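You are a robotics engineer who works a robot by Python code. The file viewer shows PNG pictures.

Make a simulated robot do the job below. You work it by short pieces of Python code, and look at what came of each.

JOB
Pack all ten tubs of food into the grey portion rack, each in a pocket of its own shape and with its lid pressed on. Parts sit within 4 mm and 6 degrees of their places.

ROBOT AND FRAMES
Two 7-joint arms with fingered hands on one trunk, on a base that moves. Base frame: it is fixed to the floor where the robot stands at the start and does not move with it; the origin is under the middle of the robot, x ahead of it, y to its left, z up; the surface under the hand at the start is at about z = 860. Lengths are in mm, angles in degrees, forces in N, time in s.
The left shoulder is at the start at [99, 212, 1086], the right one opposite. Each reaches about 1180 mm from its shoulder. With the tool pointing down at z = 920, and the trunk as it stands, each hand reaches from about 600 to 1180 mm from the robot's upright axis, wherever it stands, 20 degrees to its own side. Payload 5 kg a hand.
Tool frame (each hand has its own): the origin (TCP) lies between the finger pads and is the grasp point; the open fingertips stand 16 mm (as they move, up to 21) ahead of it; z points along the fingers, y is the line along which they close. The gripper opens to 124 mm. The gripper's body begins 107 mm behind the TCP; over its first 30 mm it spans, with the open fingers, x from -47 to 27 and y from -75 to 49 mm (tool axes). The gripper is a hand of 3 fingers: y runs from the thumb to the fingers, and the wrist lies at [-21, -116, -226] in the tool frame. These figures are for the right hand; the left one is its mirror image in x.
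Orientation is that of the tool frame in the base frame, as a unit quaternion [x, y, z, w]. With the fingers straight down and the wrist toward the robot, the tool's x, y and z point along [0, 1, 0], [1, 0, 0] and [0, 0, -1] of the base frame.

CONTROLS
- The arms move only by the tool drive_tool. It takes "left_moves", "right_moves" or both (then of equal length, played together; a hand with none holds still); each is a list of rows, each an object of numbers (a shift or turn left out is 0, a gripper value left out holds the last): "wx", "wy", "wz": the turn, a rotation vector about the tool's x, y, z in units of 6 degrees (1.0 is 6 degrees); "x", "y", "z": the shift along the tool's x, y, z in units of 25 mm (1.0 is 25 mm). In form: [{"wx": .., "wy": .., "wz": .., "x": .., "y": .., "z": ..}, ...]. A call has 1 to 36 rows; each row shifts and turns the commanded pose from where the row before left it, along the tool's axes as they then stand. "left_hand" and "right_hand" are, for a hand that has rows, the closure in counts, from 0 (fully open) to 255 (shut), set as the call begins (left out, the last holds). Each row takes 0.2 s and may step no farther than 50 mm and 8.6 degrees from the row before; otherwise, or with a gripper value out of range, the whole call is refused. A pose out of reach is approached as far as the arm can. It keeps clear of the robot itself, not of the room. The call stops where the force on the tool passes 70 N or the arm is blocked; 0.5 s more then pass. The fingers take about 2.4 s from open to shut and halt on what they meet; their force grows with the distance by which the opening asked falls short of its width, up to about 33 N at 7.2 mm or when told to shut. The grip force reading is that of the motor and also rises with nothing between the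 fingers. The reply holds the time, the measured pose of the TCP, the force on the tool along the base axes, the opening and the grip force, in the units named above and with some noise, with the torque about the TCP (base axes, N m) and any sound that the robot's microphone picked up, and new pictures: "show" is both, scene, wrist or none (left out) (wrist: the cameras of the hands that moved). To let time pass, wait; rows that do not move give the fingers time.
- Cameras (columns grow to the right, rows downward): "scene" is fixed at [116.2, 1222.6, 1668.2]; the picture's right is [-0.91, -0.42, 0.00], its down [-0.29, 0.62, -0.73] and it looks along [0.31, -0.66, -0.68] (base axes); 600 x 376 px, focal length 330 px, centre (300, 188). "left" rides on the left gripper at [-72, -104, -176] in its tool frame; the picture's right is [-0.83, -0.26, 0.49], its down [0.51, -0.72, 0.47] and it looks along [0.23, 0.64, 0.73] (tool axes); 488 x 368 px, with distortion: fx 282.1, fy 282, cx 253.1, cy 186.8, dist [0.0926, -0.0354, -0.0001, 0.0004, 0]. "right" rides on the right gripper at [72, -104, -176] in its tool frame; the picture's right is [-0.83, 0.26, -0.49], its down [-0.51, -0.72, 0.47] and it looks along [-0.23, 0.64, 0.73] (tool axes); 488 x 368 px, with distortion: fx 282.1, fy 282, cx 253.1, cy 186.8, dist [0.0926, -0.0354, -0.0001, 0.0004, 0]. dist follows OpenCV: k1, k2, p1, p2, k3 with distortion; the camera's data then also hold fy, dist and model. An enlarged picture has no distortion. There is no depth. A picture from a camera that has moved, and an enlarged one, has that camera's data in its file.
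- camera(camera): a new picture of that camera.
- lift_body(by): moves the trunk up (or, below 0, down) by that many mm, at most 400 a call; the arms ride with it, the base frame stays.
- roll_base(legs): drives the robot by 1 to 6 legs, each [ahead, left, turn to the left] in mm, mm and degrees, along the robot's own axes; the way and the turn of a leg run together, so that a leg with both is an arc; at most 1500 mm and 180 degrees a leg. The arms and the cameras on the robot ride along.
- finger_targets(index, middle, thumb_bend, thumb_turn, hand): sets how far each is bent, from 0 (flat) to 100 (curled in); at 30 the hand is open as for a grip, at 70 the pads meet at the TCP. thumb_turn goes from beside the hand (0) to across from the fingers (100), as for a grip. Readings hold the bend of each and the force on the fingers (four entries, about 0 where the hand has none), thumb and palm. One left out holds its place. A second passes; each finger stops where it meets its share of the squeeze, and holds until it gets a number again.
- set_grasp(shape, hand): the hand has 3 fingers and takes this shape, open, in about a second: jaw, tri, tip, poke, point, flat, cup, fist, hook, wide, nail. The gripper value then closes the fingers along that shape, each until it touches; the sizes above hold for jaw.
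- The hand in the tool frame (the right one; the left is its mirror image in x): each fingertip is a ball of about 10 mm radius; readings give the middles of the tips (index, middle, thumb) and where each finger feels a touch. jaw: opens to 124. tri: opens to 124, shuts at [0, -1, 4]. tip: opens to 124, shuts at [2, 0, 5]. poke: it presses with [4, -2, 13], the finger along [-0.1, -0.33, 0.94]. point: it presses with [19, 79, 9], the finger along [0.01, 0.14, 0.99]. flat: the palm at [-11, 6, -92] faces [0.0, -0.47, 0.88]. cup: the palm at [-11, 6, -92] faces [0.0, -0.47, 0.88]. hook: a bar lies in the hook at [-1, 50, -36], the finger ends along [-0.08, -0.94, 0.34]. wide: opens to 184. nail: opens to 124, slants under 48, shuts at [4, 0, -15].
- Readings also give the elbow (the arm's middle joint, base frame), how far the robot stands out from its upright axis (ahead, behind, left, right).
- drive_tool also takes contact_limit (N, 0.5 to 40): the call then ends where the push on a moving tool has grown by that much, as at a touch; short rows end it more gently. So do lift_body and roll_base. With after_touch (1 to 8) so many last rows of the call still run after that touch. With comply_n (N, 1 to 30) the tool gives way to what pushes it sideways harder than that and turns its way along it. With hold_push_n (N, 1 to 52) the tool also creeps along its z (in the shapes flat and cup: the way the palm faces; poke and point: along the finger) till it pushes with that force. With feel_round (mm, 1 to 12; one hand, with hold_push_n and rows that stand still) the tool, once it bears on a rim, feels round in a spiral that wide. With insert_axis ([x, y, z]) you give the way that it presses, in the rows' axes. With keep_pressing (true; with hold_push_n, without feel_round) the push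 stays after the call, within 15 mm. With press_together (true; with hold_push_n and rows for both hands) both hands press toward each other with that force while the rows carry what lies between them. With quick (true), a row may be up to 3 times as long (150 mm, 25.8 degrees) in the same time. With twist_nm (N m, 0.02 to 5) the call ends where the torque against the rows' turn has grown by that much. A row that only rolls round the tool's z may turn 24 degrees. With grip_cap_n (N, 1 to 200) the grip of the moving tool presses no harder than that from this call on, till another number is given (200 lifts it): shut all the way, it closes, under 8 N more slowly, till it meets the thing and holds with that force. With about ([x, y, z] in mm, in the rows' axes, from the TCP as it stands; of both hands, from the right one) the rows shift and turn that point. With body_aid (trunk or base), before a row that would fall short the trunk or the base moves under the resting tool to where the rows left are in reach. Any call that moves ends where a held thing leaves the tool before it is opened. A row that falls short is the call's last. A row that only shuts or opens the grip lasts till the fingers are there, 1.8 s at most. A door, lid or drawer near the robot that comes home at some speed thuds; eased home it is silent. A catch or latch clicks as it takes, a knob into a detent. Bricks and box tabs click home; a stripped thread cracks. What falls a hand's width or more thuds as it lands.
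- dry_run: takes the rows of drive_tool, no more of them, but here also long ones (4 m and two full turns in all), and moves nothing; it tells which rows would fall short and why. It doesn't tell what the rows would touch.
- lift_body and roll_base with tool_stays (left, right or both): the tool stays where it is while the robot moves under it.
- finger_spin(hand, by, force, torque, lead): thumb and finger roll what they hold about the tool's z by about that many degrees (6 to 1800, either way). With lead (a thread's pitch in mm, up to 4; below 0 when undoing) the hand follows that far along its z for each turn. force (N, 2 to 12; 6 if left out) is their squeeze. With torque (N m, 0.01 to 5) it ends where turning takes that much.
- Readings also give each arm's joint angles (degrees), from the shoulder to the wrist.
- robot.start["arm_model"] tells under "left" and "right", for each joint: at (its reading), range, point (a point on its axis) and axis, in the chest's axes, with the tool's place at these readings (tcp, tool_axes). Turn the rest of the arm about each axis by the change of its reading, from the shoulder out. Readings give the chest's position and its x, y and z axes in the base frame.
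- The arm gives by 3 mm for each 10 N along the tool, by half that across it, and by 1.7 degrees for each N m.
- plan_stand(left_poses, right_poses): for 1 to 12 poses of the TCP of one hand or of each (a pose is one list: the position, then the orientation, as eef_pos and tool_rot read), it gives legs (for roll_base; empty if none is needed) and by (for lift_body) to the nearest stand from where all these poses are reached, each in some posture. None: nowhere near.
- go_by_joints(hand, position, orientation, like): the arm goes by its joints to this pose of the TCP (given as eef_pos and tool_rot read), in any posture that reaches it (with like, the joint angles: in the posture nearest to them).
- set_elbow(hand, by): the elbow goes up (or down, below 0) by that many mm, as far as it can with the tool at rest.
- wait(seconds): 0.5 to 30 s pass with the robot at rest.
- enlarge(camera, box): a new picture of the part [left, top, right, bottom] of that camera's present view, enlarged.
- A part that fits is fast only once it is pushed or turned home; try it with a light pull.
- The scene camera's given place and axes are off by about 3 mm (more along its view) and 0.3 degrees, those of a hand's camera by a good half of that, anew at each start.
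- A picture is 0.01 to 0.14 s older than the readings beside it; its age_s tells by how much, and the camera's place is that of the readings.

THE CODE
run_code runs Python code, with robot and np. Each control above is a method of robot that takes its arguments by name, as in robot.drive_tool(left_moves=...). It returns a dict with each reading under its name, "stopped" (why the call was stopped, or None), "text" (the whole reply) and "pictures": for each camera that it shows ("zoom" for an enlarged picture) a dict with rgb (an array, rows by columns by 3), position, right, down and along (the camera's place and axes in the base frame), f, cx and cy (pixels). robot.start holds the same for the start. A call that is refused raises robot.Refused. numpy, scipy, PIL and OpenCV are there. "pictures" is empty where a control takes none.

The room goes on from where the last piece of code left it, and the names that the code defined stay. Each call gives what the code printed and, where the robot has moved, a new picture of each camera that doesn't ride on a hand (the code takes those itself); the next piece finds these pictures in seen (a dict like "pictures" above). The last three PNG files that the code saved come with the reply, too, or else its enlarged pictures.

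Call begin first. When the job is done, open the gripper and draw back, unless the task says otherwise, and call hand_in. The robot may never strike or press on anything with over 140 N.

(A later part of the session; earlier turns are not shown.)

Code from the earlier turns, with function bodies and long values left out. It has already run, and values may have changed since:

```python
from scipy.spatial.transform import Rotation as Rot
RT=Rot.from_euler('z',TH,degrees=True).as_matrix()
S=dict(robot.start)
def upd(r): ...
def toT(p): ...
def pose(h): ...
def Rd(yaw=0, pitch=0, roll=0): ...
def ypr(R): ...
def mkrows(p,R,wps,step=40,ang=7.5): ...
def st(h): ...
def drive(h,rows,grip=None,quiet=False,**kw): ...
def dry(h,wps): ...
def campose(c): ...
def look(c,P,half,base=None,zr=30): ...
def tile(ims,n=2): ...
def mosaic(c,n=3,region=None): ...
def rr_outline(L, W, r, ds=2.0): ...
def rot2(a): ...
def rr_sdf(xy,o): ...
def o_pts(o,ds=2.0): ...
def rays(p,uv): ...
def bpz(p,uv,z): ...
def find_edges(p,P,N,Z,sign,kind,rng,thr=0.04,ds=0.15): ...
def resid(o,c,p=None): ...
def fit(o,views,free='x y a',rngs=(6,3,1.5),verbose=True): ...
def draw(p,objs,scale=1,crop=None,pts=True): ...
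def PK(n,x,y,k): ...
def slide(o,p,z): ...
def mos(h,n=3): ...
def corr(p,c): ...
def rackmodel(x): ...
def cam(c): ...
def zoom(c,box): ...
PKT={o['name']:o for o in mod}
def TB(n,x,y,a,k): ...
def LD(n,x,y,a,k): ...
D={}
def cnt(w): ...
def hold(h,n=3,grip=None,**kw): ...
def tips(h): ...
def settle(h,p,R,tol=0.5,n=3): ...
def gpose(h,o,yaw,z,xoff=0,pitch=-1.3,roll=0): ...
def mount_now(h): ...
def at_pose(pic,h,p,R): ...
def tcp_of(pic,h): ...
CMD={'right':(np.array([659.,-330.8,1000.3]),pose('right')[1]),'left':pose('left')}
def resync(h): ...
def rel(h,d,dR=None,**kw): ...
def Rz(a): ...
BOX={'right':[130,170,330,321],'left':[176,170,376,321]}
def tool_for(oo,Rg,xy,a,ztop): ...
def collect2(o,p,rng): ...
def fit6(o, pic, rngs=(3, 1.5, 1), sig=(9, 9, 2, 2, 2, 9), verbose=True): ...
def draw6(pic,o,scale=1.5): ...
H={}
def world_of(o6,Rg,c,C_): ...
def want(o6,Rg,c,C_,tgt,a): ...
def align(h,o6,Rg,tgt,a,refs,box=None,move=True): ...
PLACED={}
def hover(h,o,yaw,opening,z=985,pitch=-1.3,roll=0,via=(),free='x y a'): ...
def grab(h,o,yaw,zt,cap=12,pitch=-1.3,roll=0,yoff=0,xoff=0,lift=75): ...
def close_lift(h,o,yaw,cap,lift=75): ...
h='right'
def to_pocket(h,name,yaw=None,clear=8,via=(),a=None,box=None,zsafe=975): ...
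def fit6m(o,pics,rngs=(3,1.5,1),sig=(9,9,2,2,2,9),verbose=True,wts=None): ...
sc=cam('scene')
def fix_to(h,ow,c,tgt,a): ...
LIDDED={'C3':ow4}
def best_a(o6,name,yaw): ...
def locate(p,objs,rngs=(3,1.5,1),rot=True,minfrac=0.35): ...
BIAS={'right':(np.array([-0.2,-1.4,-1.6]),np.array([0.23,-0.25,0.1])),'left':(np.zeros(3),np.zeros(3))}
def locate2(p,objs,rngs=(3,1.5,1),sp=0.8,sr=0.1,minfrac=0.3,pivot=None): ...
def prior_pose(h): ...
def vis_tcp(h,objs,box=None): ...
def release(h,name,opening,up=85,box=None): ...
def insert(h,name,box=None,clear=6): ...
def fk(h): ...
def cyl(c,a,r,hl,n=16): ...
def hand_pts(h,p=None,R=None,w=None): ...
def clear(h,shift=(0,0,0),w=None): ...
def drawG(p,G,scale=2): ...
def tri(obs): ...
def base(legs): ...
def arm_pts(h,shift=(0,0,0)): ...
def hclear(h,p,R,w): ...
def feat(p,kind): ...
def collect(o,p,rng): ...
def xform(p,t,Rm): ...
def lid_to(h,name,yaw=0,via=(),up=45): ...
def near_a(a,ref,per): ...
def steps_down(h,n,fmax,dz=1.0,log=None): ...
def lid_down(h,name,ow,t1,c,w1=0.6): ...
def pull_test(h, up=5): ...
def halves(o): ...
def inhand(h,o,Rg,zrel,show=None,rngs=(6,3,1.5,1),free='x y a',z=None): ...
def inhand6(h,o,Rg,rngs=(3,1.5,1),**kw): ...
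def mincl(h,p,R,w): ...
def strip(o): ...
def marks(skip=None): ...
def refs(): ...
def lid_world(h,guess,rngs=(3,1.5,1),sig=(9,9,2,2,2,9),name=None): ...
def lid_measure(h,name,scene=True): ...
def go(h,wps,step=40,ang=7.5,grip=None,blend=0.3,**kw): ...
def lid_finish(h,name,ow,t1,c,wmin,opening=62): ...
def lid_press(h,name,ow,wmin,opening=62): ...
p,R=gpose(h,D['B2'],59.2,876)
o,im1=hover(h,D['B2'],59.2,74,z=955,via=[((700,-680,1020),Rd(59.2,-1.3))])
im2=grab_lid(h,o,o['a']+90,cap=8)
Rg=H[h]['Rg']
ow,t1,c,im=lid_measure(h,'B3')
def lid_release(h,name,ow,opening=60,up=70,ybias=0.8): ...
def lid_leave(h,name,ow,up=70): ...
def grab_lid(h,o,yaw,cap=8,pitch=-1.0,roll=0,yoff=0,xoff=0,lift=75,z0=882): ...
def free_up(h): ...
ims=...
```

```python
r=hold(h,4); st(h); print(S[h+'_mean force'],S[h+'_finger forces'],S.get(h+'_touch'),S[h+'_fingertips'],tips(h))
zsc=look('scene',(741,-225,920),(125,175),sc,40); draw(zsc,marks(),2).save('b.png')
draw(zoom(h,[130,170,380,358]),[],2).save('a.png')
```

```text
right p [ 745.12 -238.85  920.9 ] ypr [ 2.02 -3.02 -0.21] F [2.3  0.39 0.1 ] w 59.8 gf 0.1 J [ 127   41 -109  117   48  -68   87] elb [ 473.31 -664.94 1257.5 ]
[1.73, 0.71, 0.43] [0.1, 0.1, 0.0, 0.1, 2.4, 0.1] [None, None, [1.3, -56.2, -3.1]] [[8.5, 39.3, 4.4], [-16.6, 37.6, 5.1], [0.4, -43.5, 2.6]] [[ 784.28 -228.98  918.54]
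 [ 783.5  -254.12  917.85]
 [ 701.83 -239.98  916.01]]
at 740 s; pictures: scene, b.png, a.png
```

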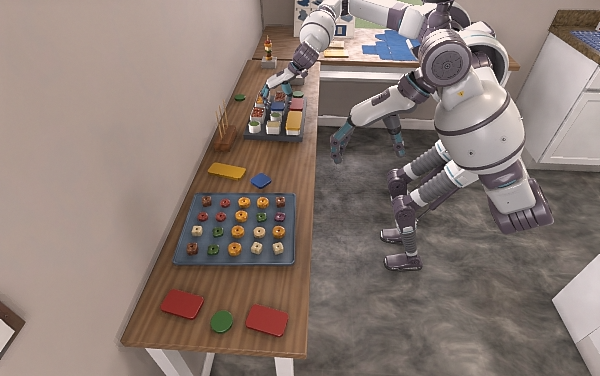

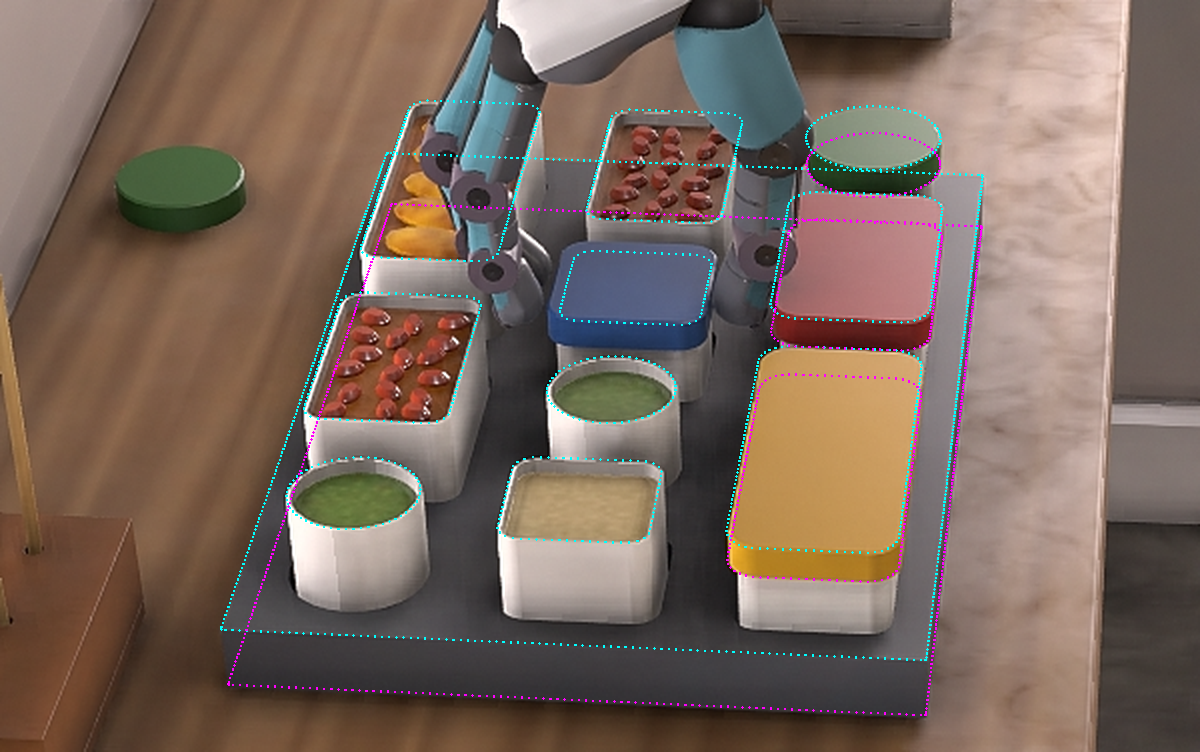

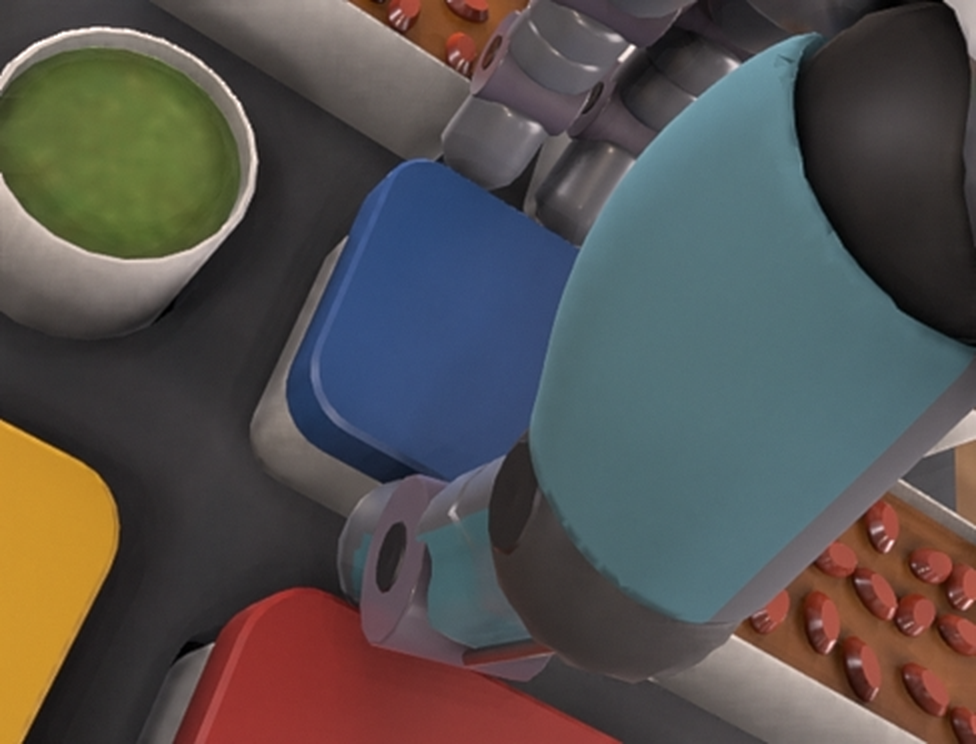

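```python
rel(h,(0.5,0,3),quiet=True); hold(h,3); print(S[h+'_mean force'],S[h+'_finger forces'])
ims=lid_leave(h,'B3',ow); tile(ims).save('a.png')
zsc=look('scene',(741,-225,920),(125,175),sc,40)
for k in('C2','B3'): fit6m(dict(LIDDED[k]),[zsc],(3,2),sig=(3,3,0.5,2,2,9))
draw(zsc,marks(),2).save('b.png')
```

```text
[1.36, 0.36, 0.25] [0.0, 0.1, 0.0, 0.0, 1.1, 0.1]
  vis: ['rack', 'R1', 'M2', 'S1', 'R3', 'M1'] med 0.14 corr [-1.7  -0.86  0.62 -0.03  0.01  0.02]
  fit6m B2 t [ 742.13 -241.26  919.14] a -89.89 tilt_y 0.34 tilt_x 0.20 ['92/104 0.05', '98/104 0.22']
  lid off pocket 1.0 0.7 top 919.1
  fit6m D1 t [ 658.25 -265.49  919.67] a 89.80 tilt_y -0.29 tilt_x 0.52 ['116/142 0.14']
  fit6m B2 t [ 742.41 -239.84  919.93] a -89.79 tilt_y 0.04 tilt_x 0.34 ['92/104 0.25']
at 744 s; pictures: scene, a.png, b.png
```

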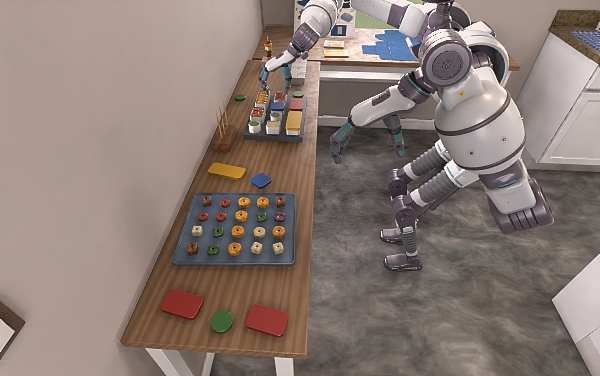

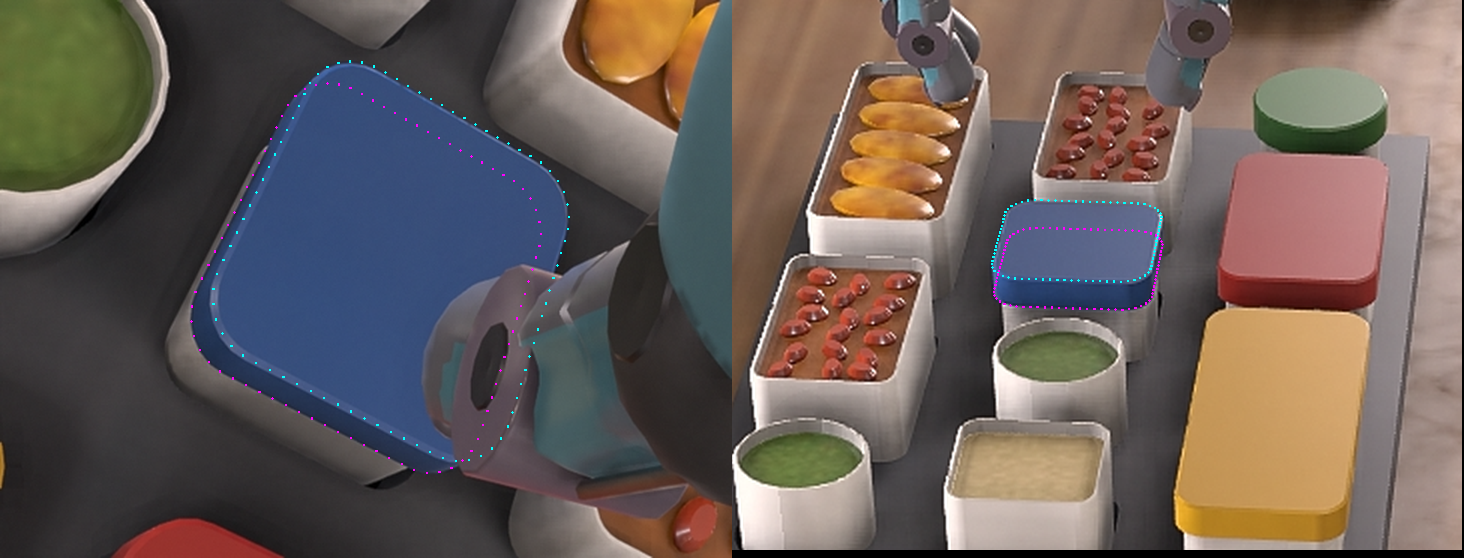

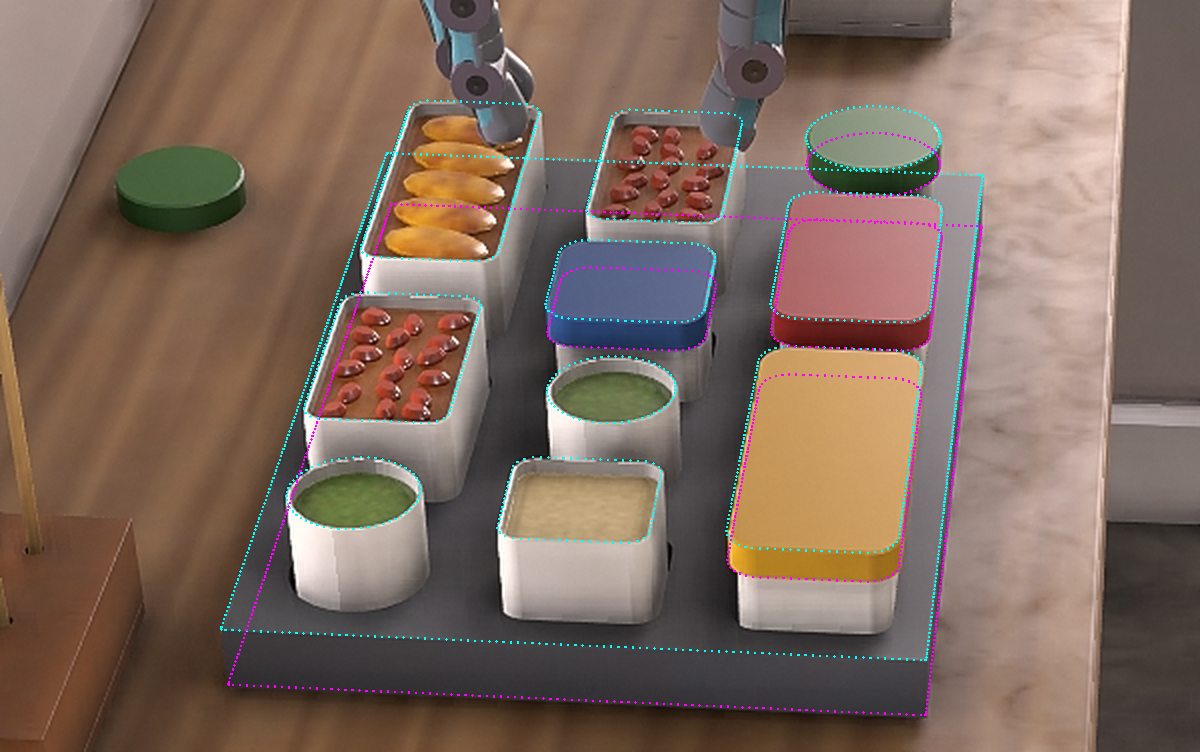

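```python
o=D['G1']; res=[]
for yaw in list(range(-85,-49,5))+list(range(55,91,5)):
    for roll in(0,2,4):
        rr=roll*(1 if yaw<0 else -1); p,R=gpose(h,o,yaw,876,pitch=-1,roll=rr); m,c=mincl(h,p,R,64); res.append((m,yaw,rr,c))
res.sort(key=lambda t:-t[0])
for r_ in res[:8]: print(r_)
```

```text
(13, 80, -4, {'wall': 13, 'wristc': 73})
(12, 75, -4, {'wall': 12, 'wristc': 83})
(11, 75, -2, {'wall': 11, 'wristc': 76})
(10, -70, 4, {'wall': 10, 'wristc': 129})
(8, 80, -2, {'wall': 8, 'wristc': 65})
(7, 70, -4, {'wall': 7, 'wristc': 93})
(7, 75, 0, {'wall': 7, 'wristc': 68})
(7, 85, -4, {'wall': 7, 'wristc': 63})
at 744 s; pictures: none, as the robot has not moved
```

```python
go(h,[((740,-330,1020),Rd(30,-1))])
base([[60,-40,0]])
p,R=gpose(h,o,77,876,pitch=-1,roll=-3)
print(dry(h,[(p+[-50,0,90],R),(p+[0,0,60],R),(p,R)]).split('\n')[0])
go(h,[(p+[-50,0,90],R)],grip=cnt(66),step=25,ang=6); hold(h); st(h); clear(h,(50,0,-90))
zz=look(h,(o['x'],o['y'],871),35,zr=11); pm,Rm_=tcp_of(zz,h); zz=at_pose(zz,h,0.65*CMD[h][0]+0.35*pm,Rm_)
oG=strip(fit(o,[zz],'x y',(4,2,1)))
tile([draw(zz,[oG],1.5),draw(cam(h),[oG],1.5)]).save('b.png')
```

```text
base None [  72.23 -208.96] 0.20000000000000284 [809.0, 270.0, 764.0, 679.0]
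every row is in reach
right p [ 904.71 -402.24  964.1 ] ypr [77.   -1.19 -2.62] F [-0.33 -0.3   0.8 ] w 65.8 gf 0.1 J [120  47 -93  82 118 -59 -51] elb [ 505.93 -746.68 1205.  ]
  wall: {'fing': 13, 'thumb': 53, 'palm': 12, 'flange': 12, 'cam': 137, 'wrist': 11, 'fore': 75}
G1 x=953.7 y=-402.5 z=871.7 a=0.0 W=53.4 r=10.0 h=11.7 | inl ['41/80'] med 0.07
at 750 s; pictures: scene, b.png
```

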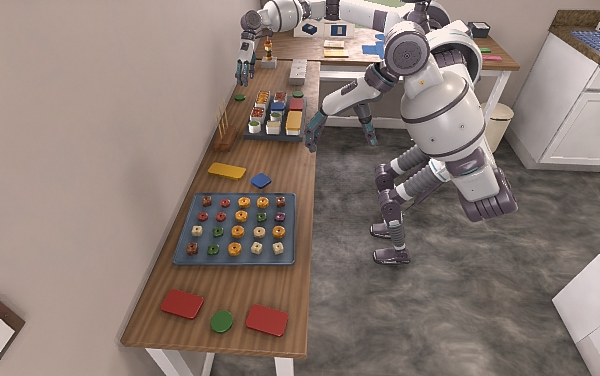

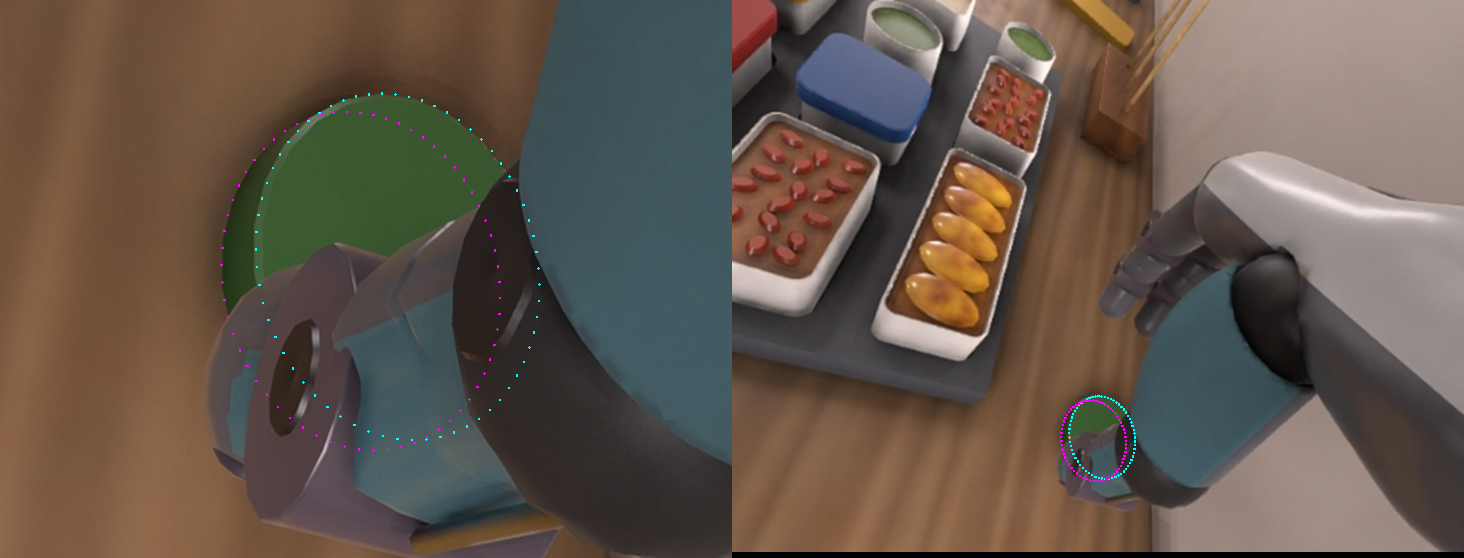

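```python
p,R=gpose(h,oG,76.5,876,pitch=-1,roll=-3.3,xoff=1)
r=go(h,[(p+[0,0,35],R)],step=4,contact_limit=2.5); st(h); clear(h,(0,0,-35))
if not r['stopped']:
    im2=grab_lid(h,oG,76.5,cap=8,roll=-3.3,xoff=1,lift=30)
    im2.save('a.png')
    rel(h,(-40,0,75),step=15); Rg=H[h]['Rg']
    go(h,[((800,-330,995),Rz(40)@Rg)],step=30,ang=6)
    base([[-60,110,0]])
    lid_to(h,'B2',0)
    ow,t1,c,im=lid_measure(h,'B2'); tile(im).save('b.png')
```

```text
right p [ 952.97 -401.6   910.7 ] ypr [76.67 -1.13 -3.53] F [0. 0. 0.] w 65.8 gf 0.2 J [117  42 -93  72 119 -58 -57] elb [ 533.62 -712.21 1176.2 ]
  wall: {'fing': 15, 'thumb': 56, 'palm': 15, 'flange': 17, 'cam': 142, 'wrist': 20, 'fore': 86}
  Fz [-0.4 -0.1  0.2 -0.1 -0.   0.6  1.9] last [0.25 0.12 1.86]
right p [ 950.98 -401.47  877.2 ] ypr [76.31 -0.69 -3.38] F [0.04 0.09 2.  ] w 65.5 gf 0.0 J [115  42 -94  71 118 -56 -58] elb [ 532.72 -707.67 1161.9 ]
tips [872.2  873.86 873.88]
right p [ 950.94 -401.56  877.7 ] ypr [76.2  -0.7  -3.38] F [0.87 0.3  1.5 ] w 43.0 gf 8.0 J [115  42 -94  71 118 -56 -58] elb [ 535.6  -707.72 1162.9 ]
[5.3, 3.0, 0.0, 0.0, 9.2, 0.0] [[8.0, 23.2, 7.7], [-13.9, 21.7, 6.4], [-1.0, -31.2, 6.0]]
G1 x=-3.4 y=-3.3 z=-4.5 a=-76.5 W=53.4 r=10.0 h=11.7 | inl ['49/80'] med 0.27
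weight [0.12, 0.34, -0.03] [4.9, 2.7, 0.0, 0.0, 7.6, 0.0]
  fit6 G1 t [-2.63 -2.89 -4.64] a -76.52 tilt_y 3.32 tilt_x 0.58 inl 42/80 med 0.12
base None [   9.51 -101.25] 0.3000000000000007 [802.0, 274.0, 765.0, 654.0]
right p [ 744.25 -159.13  978.2 ] ypr [ 0.06 -0.55 -3.65] F [-1.08  0.53 -0.3 ] w 42.5 gf 8.0 J [ 135   38 -106  116   59  -75   83] elb [ 479.05 -577.4  1287.4 ]
  vis: ['rack', 'R1', 'M2', 'L1', 'S1', 'R3', 'B2', 'M1', 'Y2'] med 0.16 corr [-0.69  1.97 -0.43  0.04  0.01 -0.04]
  fit6m G1 t [ 740.3  -164.68  970.94] a -76.09 tilt_y 2.27 tilt_x -0.15 ['39/80 0.17', '57/80 0.27']
R3 x=740.4 y=-166.6 z=916.5 a=90.0 W=46.8 r=8.0 | inl ['35/72'] med 0.09
R3 x=740.5 y=-166.2 z=916.5 a=90.0 W=46.8 r=8.0 | inl ['64/72'] med 0.20
  earlier 740.6 -166.6 90.0
  in hand [-2.52 -3.77 -6.12] was [-2.63 -2.89 -4.64]
at 775 s; pictures: scene, a.png, b.png
```

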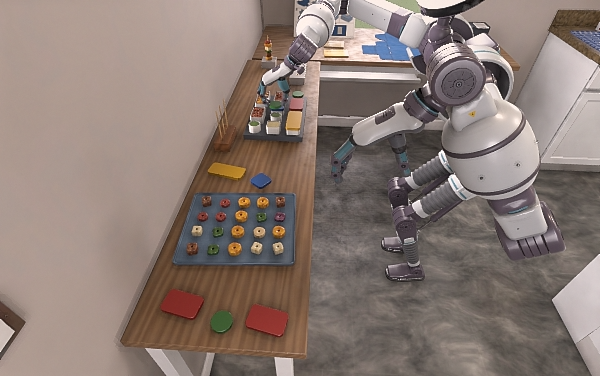

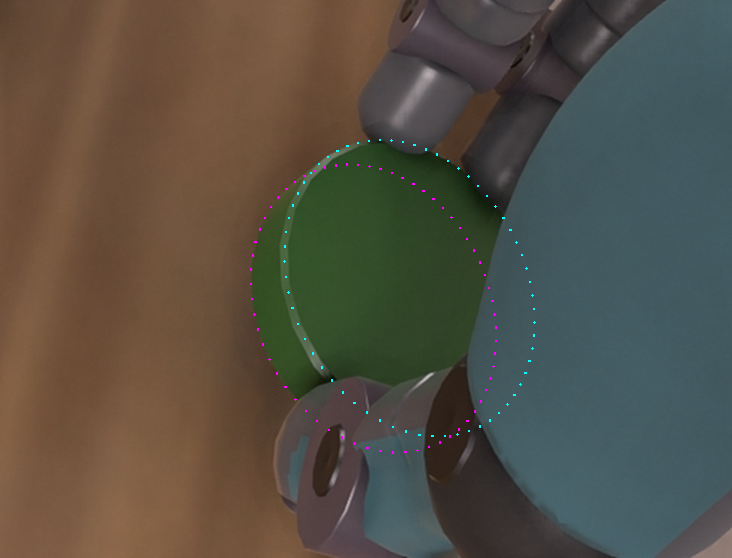

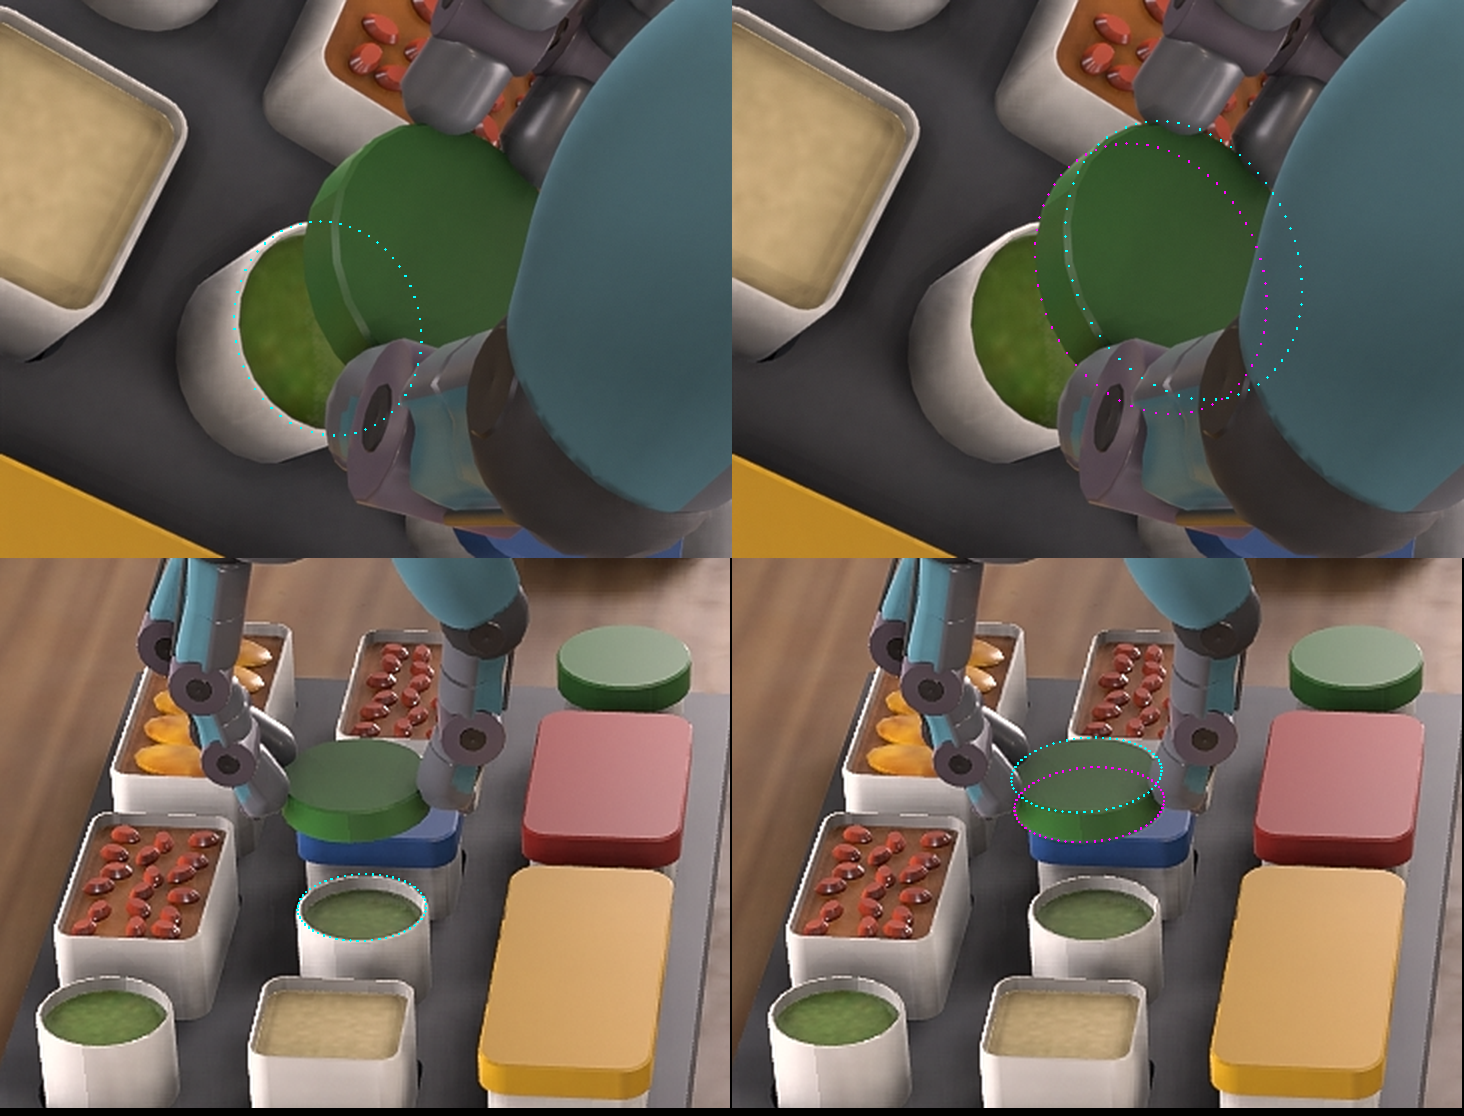

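```python
def lid_release(h,name,ow,opening=None,up=70,df=3.0,dt=1.0):
    hold(h,3,255,grip_cap_n=6); b=S[h+'_bend']; print('  bend',b,S[h+'_fingertips'],S[h+'_finger forces'])
    r=upd(robot.finger_targets(index=b[0]-df,middle=b[1]-df,thumb_bend=b[2]-dt,hand=h)); hold(h,3)
    print('  after',S[h+'_bend'],S[h+'_fingertips'],S[h+'_finger forces'],S[h+'_mean force'],S.get(h+'_touch'))
    if max(S[h+'_finger forces'])>1.5: print('  STILL TOUCHING'); return [draw(zoom(h,BOX[h]),[],1.5),draw(look('scene',(ow['x'],ow['y'],930),40,sc,30),[],1.2)]
    return lid_leave(h,name,ow,up)
ims=lid_finish(h,'B2',ow,t1,c,0.6); tile(ims).save('a.png')
```

```text
move [-0.06 -1.96  0.1 ] rot [ 0.15 -2.27 -0.01]
  Fz [ 0.1 -0.  -0.4  0.2  0.1  0.5  2.   3.7  5.8  6.3  8. ] last [ 0.07 -0.58  7.96]
  travel 7.4, steps 11
  NOT SEATED
  vis: ['rack', 'R1', 'M2', 'S1', 'B2', 'M1', 'Y2'] med 0.21 corr [-0.19  1.25  3.42 -0.06 -0.03  0.04]
  fit6m G1 t [ 741.12 -168.27  922.41] a -76.33 tilt_y 3.07 tilt_x 8.64 ['40/80 0.13', '47/80 0.32']
at 787 s; pictures: scene, a.png
```

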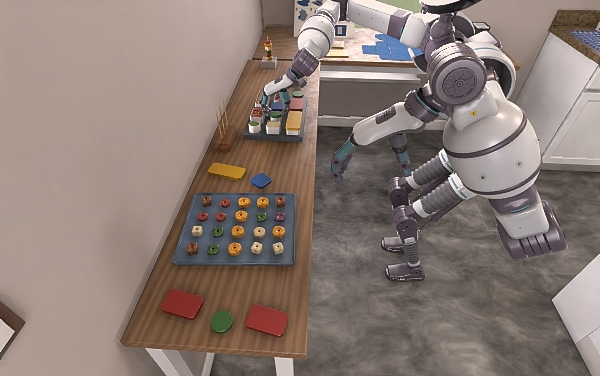

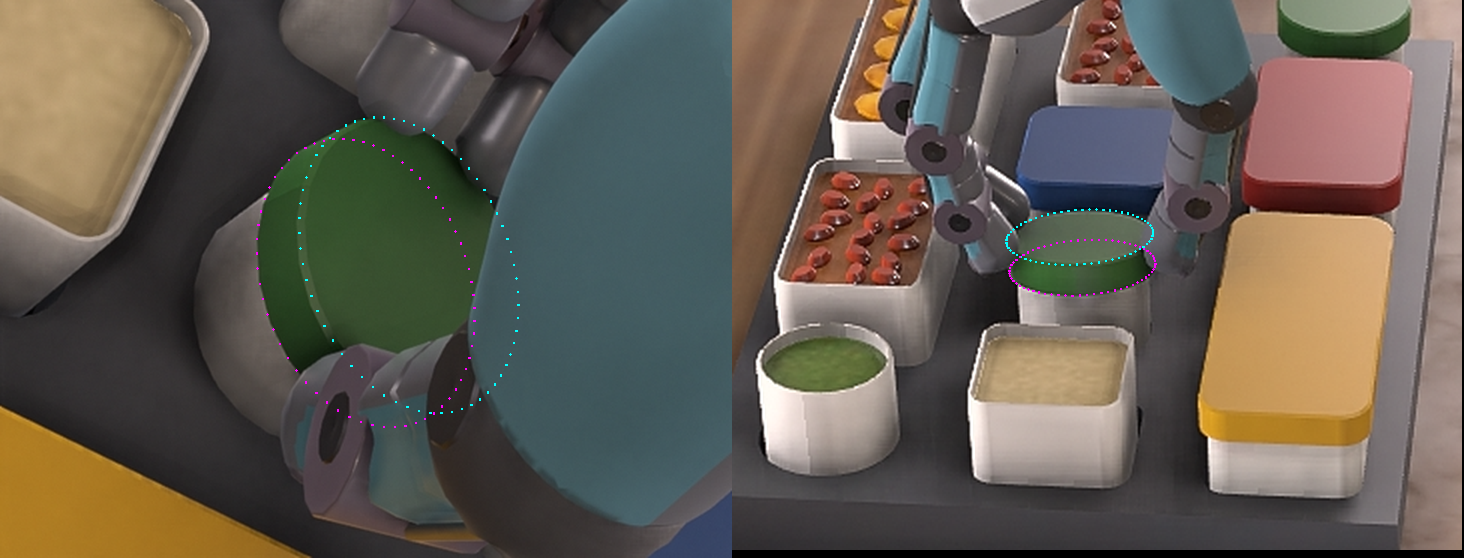

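```python
rel(h,(0,0,14),step=2,quiet=True); hold(h,3); print(S[h+'_mean force'],S[h+'_finger forces'])
rel(h,(0,0,38),step=6,quiet=True); hold(h,2); st(h)
o6=H[h]['o']; Rg=H[h]['Rg']
best=None
for tx in(0,4,8):
    g=dict(o6,Rm=Rot.from_euler('x',tx,degrees=True).as_matrix()@o6['Rm'])
    g6,pic=inhand6(h,g,Rg,rngs=(4,2,1.2,1),sig=(3,3,2,5,5,9))
    if best is None or g6['ninl']-40*g6['med']>best['ninl']-40*best['med']: best=g6
H[h]['o']=best
ow,t1,c,im=lid_measure(h,'B2'); tile(im).save('b.png')
```

```text
STOPPED: stopped in row 7 (right hand): the held thing left the tool; the commanded pose is now the measured one
[-1.7, -0.16, 3.42] [2.7, 0.0, 0.0, 0.0, 3.6, 0.0]
STOPPED: stopped in row 4 (right hand): the held thing left the tool; the commanded pose is now the measured one
right p [ 742.   -164.05  948.6 ] ypr [ 0.07 -3.15 -3.4 ] F [ 0.33  0.3  -0.4 ] w 0.0 gf 6.6 J [ 130   39 -106  117   51  -75   86] elb [ 484.9  -582.49 1262.1 ]
  fit6 G1 t [-0.53 -6.48 -9.86] a -76.55 tilt_y 3.94 tilt_x 5.27 inl 21/80 med 0.11
  fit6 G1 t [-0.76 -5.5  -9.18] a -77.06 tilt_y 10.13 tilt_x 4.43 inl 25/80 med 0.17
  fit6 G1 t [-1.95 -4.65 -5.78] a -76.81 tilt_y 6.26 tilt_x 2.77 inl 20/80 med 0.22
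  vis: ['rack', 'R1', 'M2', 'S1', 'B2', 'M1', 'Y2'] med 0.22 corr [-0.73  1.13  0.36 -0.03  0.05 -0.01]
  fit6m G1 t [ 745.13 -171.01  931.56] a -76.48 tilt_y 8.48 tilt_x 6.61 ['25/80 0.23', '15/80 0.33']
R3 x=741.6 y=-168.4 z=916.5 a=90.0 W=46.8 r=8.0 | inl ['12/72'] med 0.46
R3 x=741.1 y=-173.2 z=916.5 a=90.0 W=46.8 r=8.0 | inl ['4/72'] med 0.60
  earlier 740.6 -166.6 90.0
  in hand [  1.65  -7.39 -15.68] was [-0.76 -5.5  -9.18]
at 792 s; pictures: scene, b.png
```

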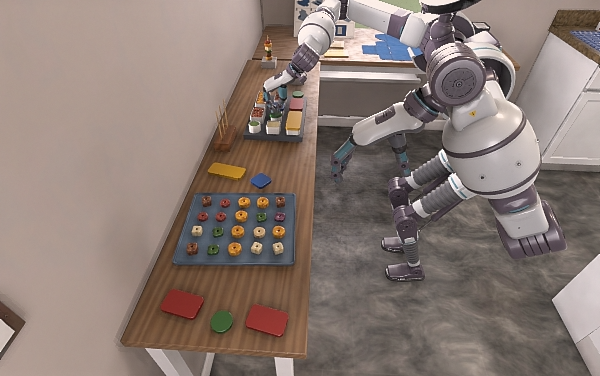

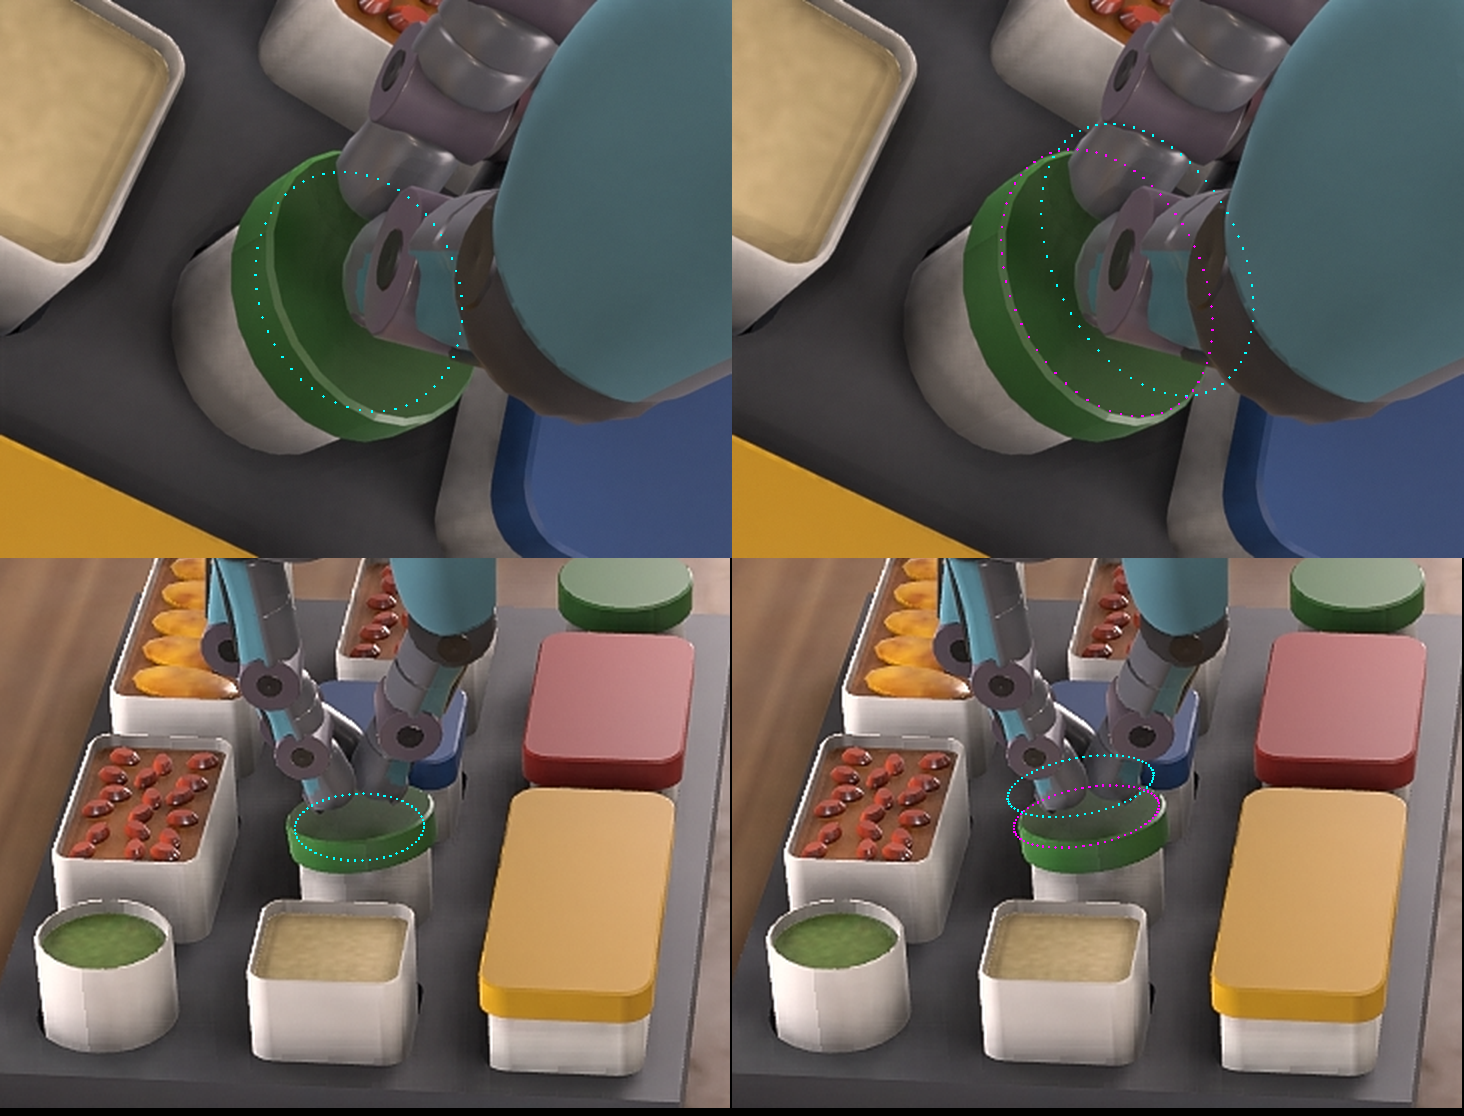

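```python
resync(h); rel(h,(0,0,45),step=8,quiet=True); hold(h,3,cnt(90)); rel(h,(0,0,0.01),quiet=True); go(h,[((741,-175,990),Rd(0,0))]); hold(h,2)
def lid_state(h,name,g,tilts):
    c,C_,z2=vis_tcp(h,marks(name),[20,90,390,368])
    b=at_pose(cam(h),h,c,C_); P=np.array([g['x'],g['y'],g['z']])
    pic=at_pose(look(h,P,38,base=b,zr=20),h,c,C_); zsc=look('scene',P,40,sc,30); out=[]
    for ty,tx in tilts:
        out.append(fit6m(dict(g,Rm=Rot.from_euler('yx',[ty,tx],degrees=True).as_matrix()@Rz(g['a'])),[pic,zsc],(5,3,2,1.2,1),(4,4,4,6,6,9),wts=[1,0.5]))
    return out,pic,zsc
g=dict(strip(D['G1']),x=741,y=-167,z=923.)
out,pic,zsc=lid_state(h,'B2',g,[(8,4),(4,4)]); ow=out[0]
tile([draw(pic,[],1.5),draw6(pic,ow),draw(zsc,[],3).crop((550,300,1282,850)),draw6(zsc,ow,3).crop((550,300,1282,850))]).save('a.png')
```

```text
vis: ['rack', 'R1', 'M2', 'S1', 'B2', 'M1', 'Y2'] med 0.18 corr [-0.07  1.25  0.12 -0.    0.01 -0.01]
  fit6m G1 t [ 741.49 -168.89  922.5 ] a 0.09 tilt_y 6.96 tilt_x 6.38 ['79/80 0.09', '68/80 0.22']
  fit6m G1 t [ 741.48 -168.9   922.5 ] a -0.27 tilt_y 6.91 tilt_x 6.40 ['79/80 0.09', '68/80 0.25']
at 798 s; pictures: scene, a.png
```

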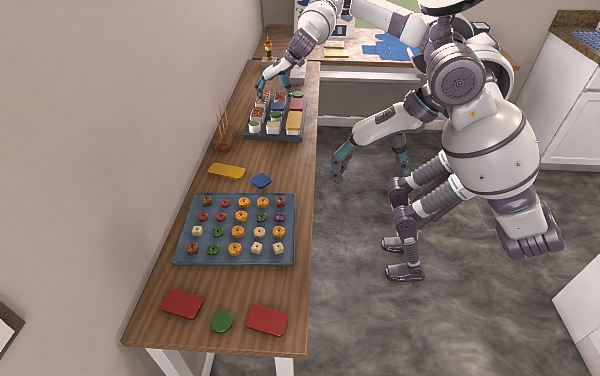

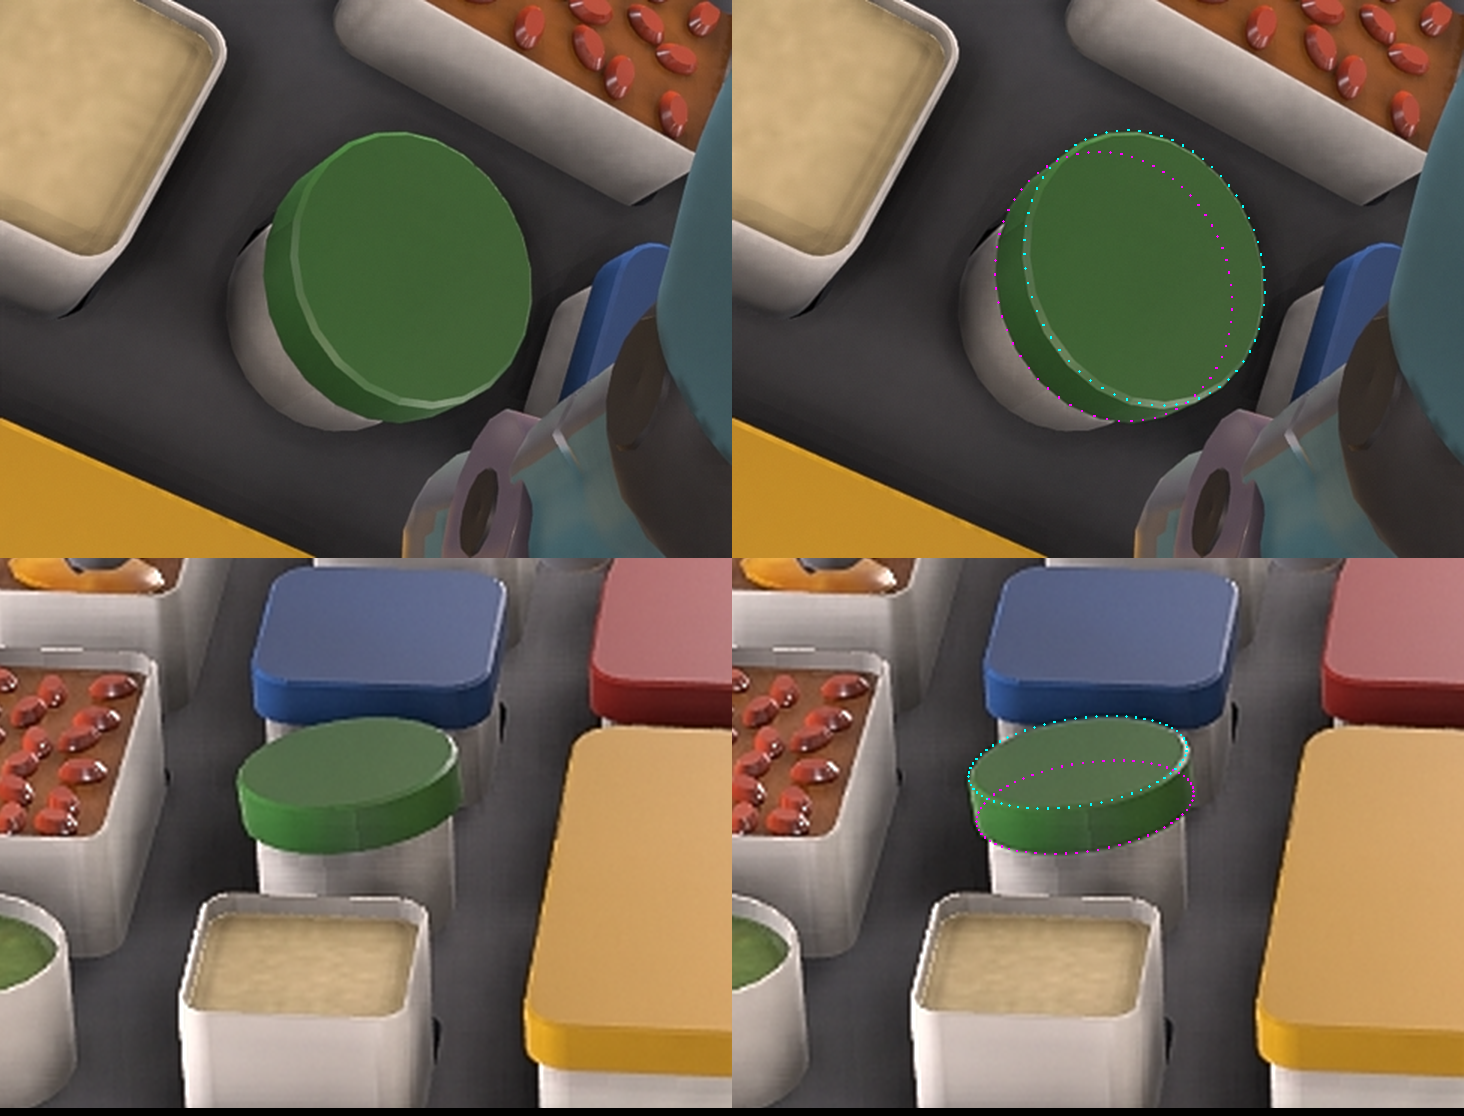

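```python
r=upd(robot.set_grasp(shape='poke',hand=h)); print(S[h+'_shape'],S[h+'_fingertips'])
R=Rd(0,0); POKE=np.array([4,-2,13.])
def poke_pos(x,y,ztop): return np.array([x,y,ztop])-R@POKE-BIAS[h][0]
p=poke_pos(737.5,-165.2,923.5)
go(h,[(p+[0,0,30],R)],step=15); rel(h,(0,0,-22),step=4,contact_limit=2.5); F=steps_down(h,14,1.8,dz=0.8); st(h)
z0=pose(h)[0][2]
for i in range(5):
    rel(h,(-0.74,0.68,0),quiet=True); hold(h,3); F=RT.T@np.array(S[h+'_mean force']); print(i,F)
    if F[2]<0.5: break
zsc=look('scene',(741,-167,925),40,sc,30); pic=zoom(h,BOX[h])
tile([draw(pic,[],1.5),draw(zsc,[],3).crop((550,300,1282,850))]).save('a.png')
```

```text
poke [[4.0, 7.5, 5.3], [-13.1, -3.6, -51.3], [14.3, 0.3, -45.5]]
  Fz [-0.3  0.3  0.2 -0.   0.1 -0.2 -0.2  1.8  1.8] last [-0.26 -0.01  1.81]
right p [ 740.4  -166.75  939.3 ] ypr [-0.05 -0.16 -0.03] F [-1.25  0.38  1.3 ] w 0.0 gf 0.0 J [ 130   41 -105  117   55  -72   85] elb [ 476.94 -594.84 1243.2 ]
0 [ 0.07 -0.49  3.49]
1 [ 0.76 -1.2   4.33]
2 [ 0.89 -1.15  3.05]
3 [ 0.54 -1.41  4.62]
4 [ 1.16 -1.53  4.2 ]
at 817 s; pictures: scene, a.png
```

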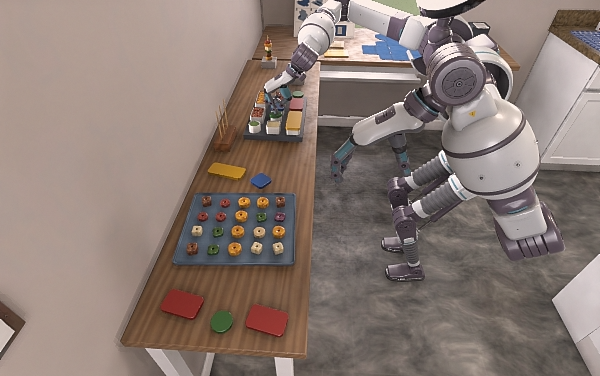

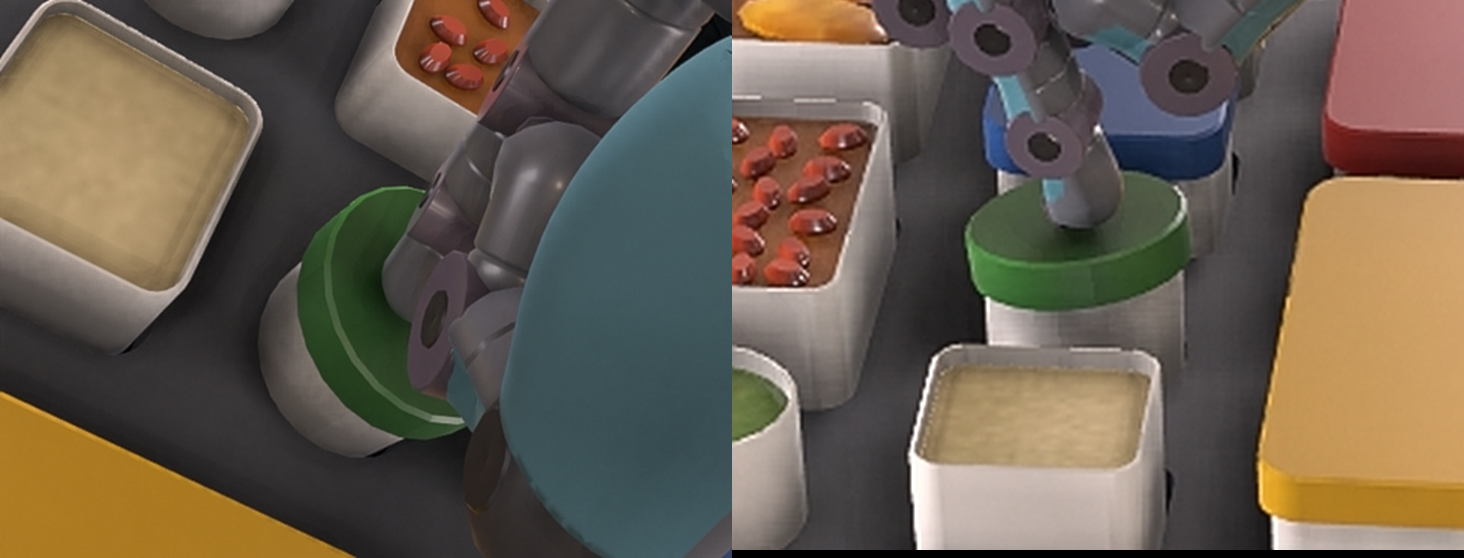

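```python
for i in range(9):
    rel(h,(-0.74,0.68,0),quiet=True); hold(h,3); F=RT.T@np.array(S[h+'_mean force']); print(i,F,pose(h)[0])
    if F[2]<0.8 or np.hypot(F[0],F[1])>5: break
zsc=look('scene',(741,-167,925),40,sc,30); pic=zoom(h,BOX[h])
tile([draw(pic,[],1.5),draw(zsc,[],3).crop((550,300,1282,850))]).save('a.png')
```

```text
0 [ 2.25 -1.55  4.78] [ 736.21 -162.1   940.5 ]
1 [ 0.66 -1.05  3.24] [ 735.98 -161.58  939.7 ]
2 [ 2.02 -0.95  5.02] [ 735.86 -159.71  940.1 ]
3 [ 0.68 -0.35  3.5 ] [ 734.9  -158.58  939.6 ]
4 [ 0.37 -0.78  4.99] [ 733.42 -158.54  941.6 ]
5 [ 0.38 -1.38  5.75] [ 733.12 -158.21  941.4 ]
6 [ 0.31 -0.74  5.5 ] [ 731.96 -157.32  940.9 ]
7 [ 0.8  -0.48  5.28] [ 730.54 -156.55  938.7 ]
8 [0.04 0.52 1.66] [ 730.24 -155.68  940.6 ]
at 832 s; pictures: scene, a.png
```

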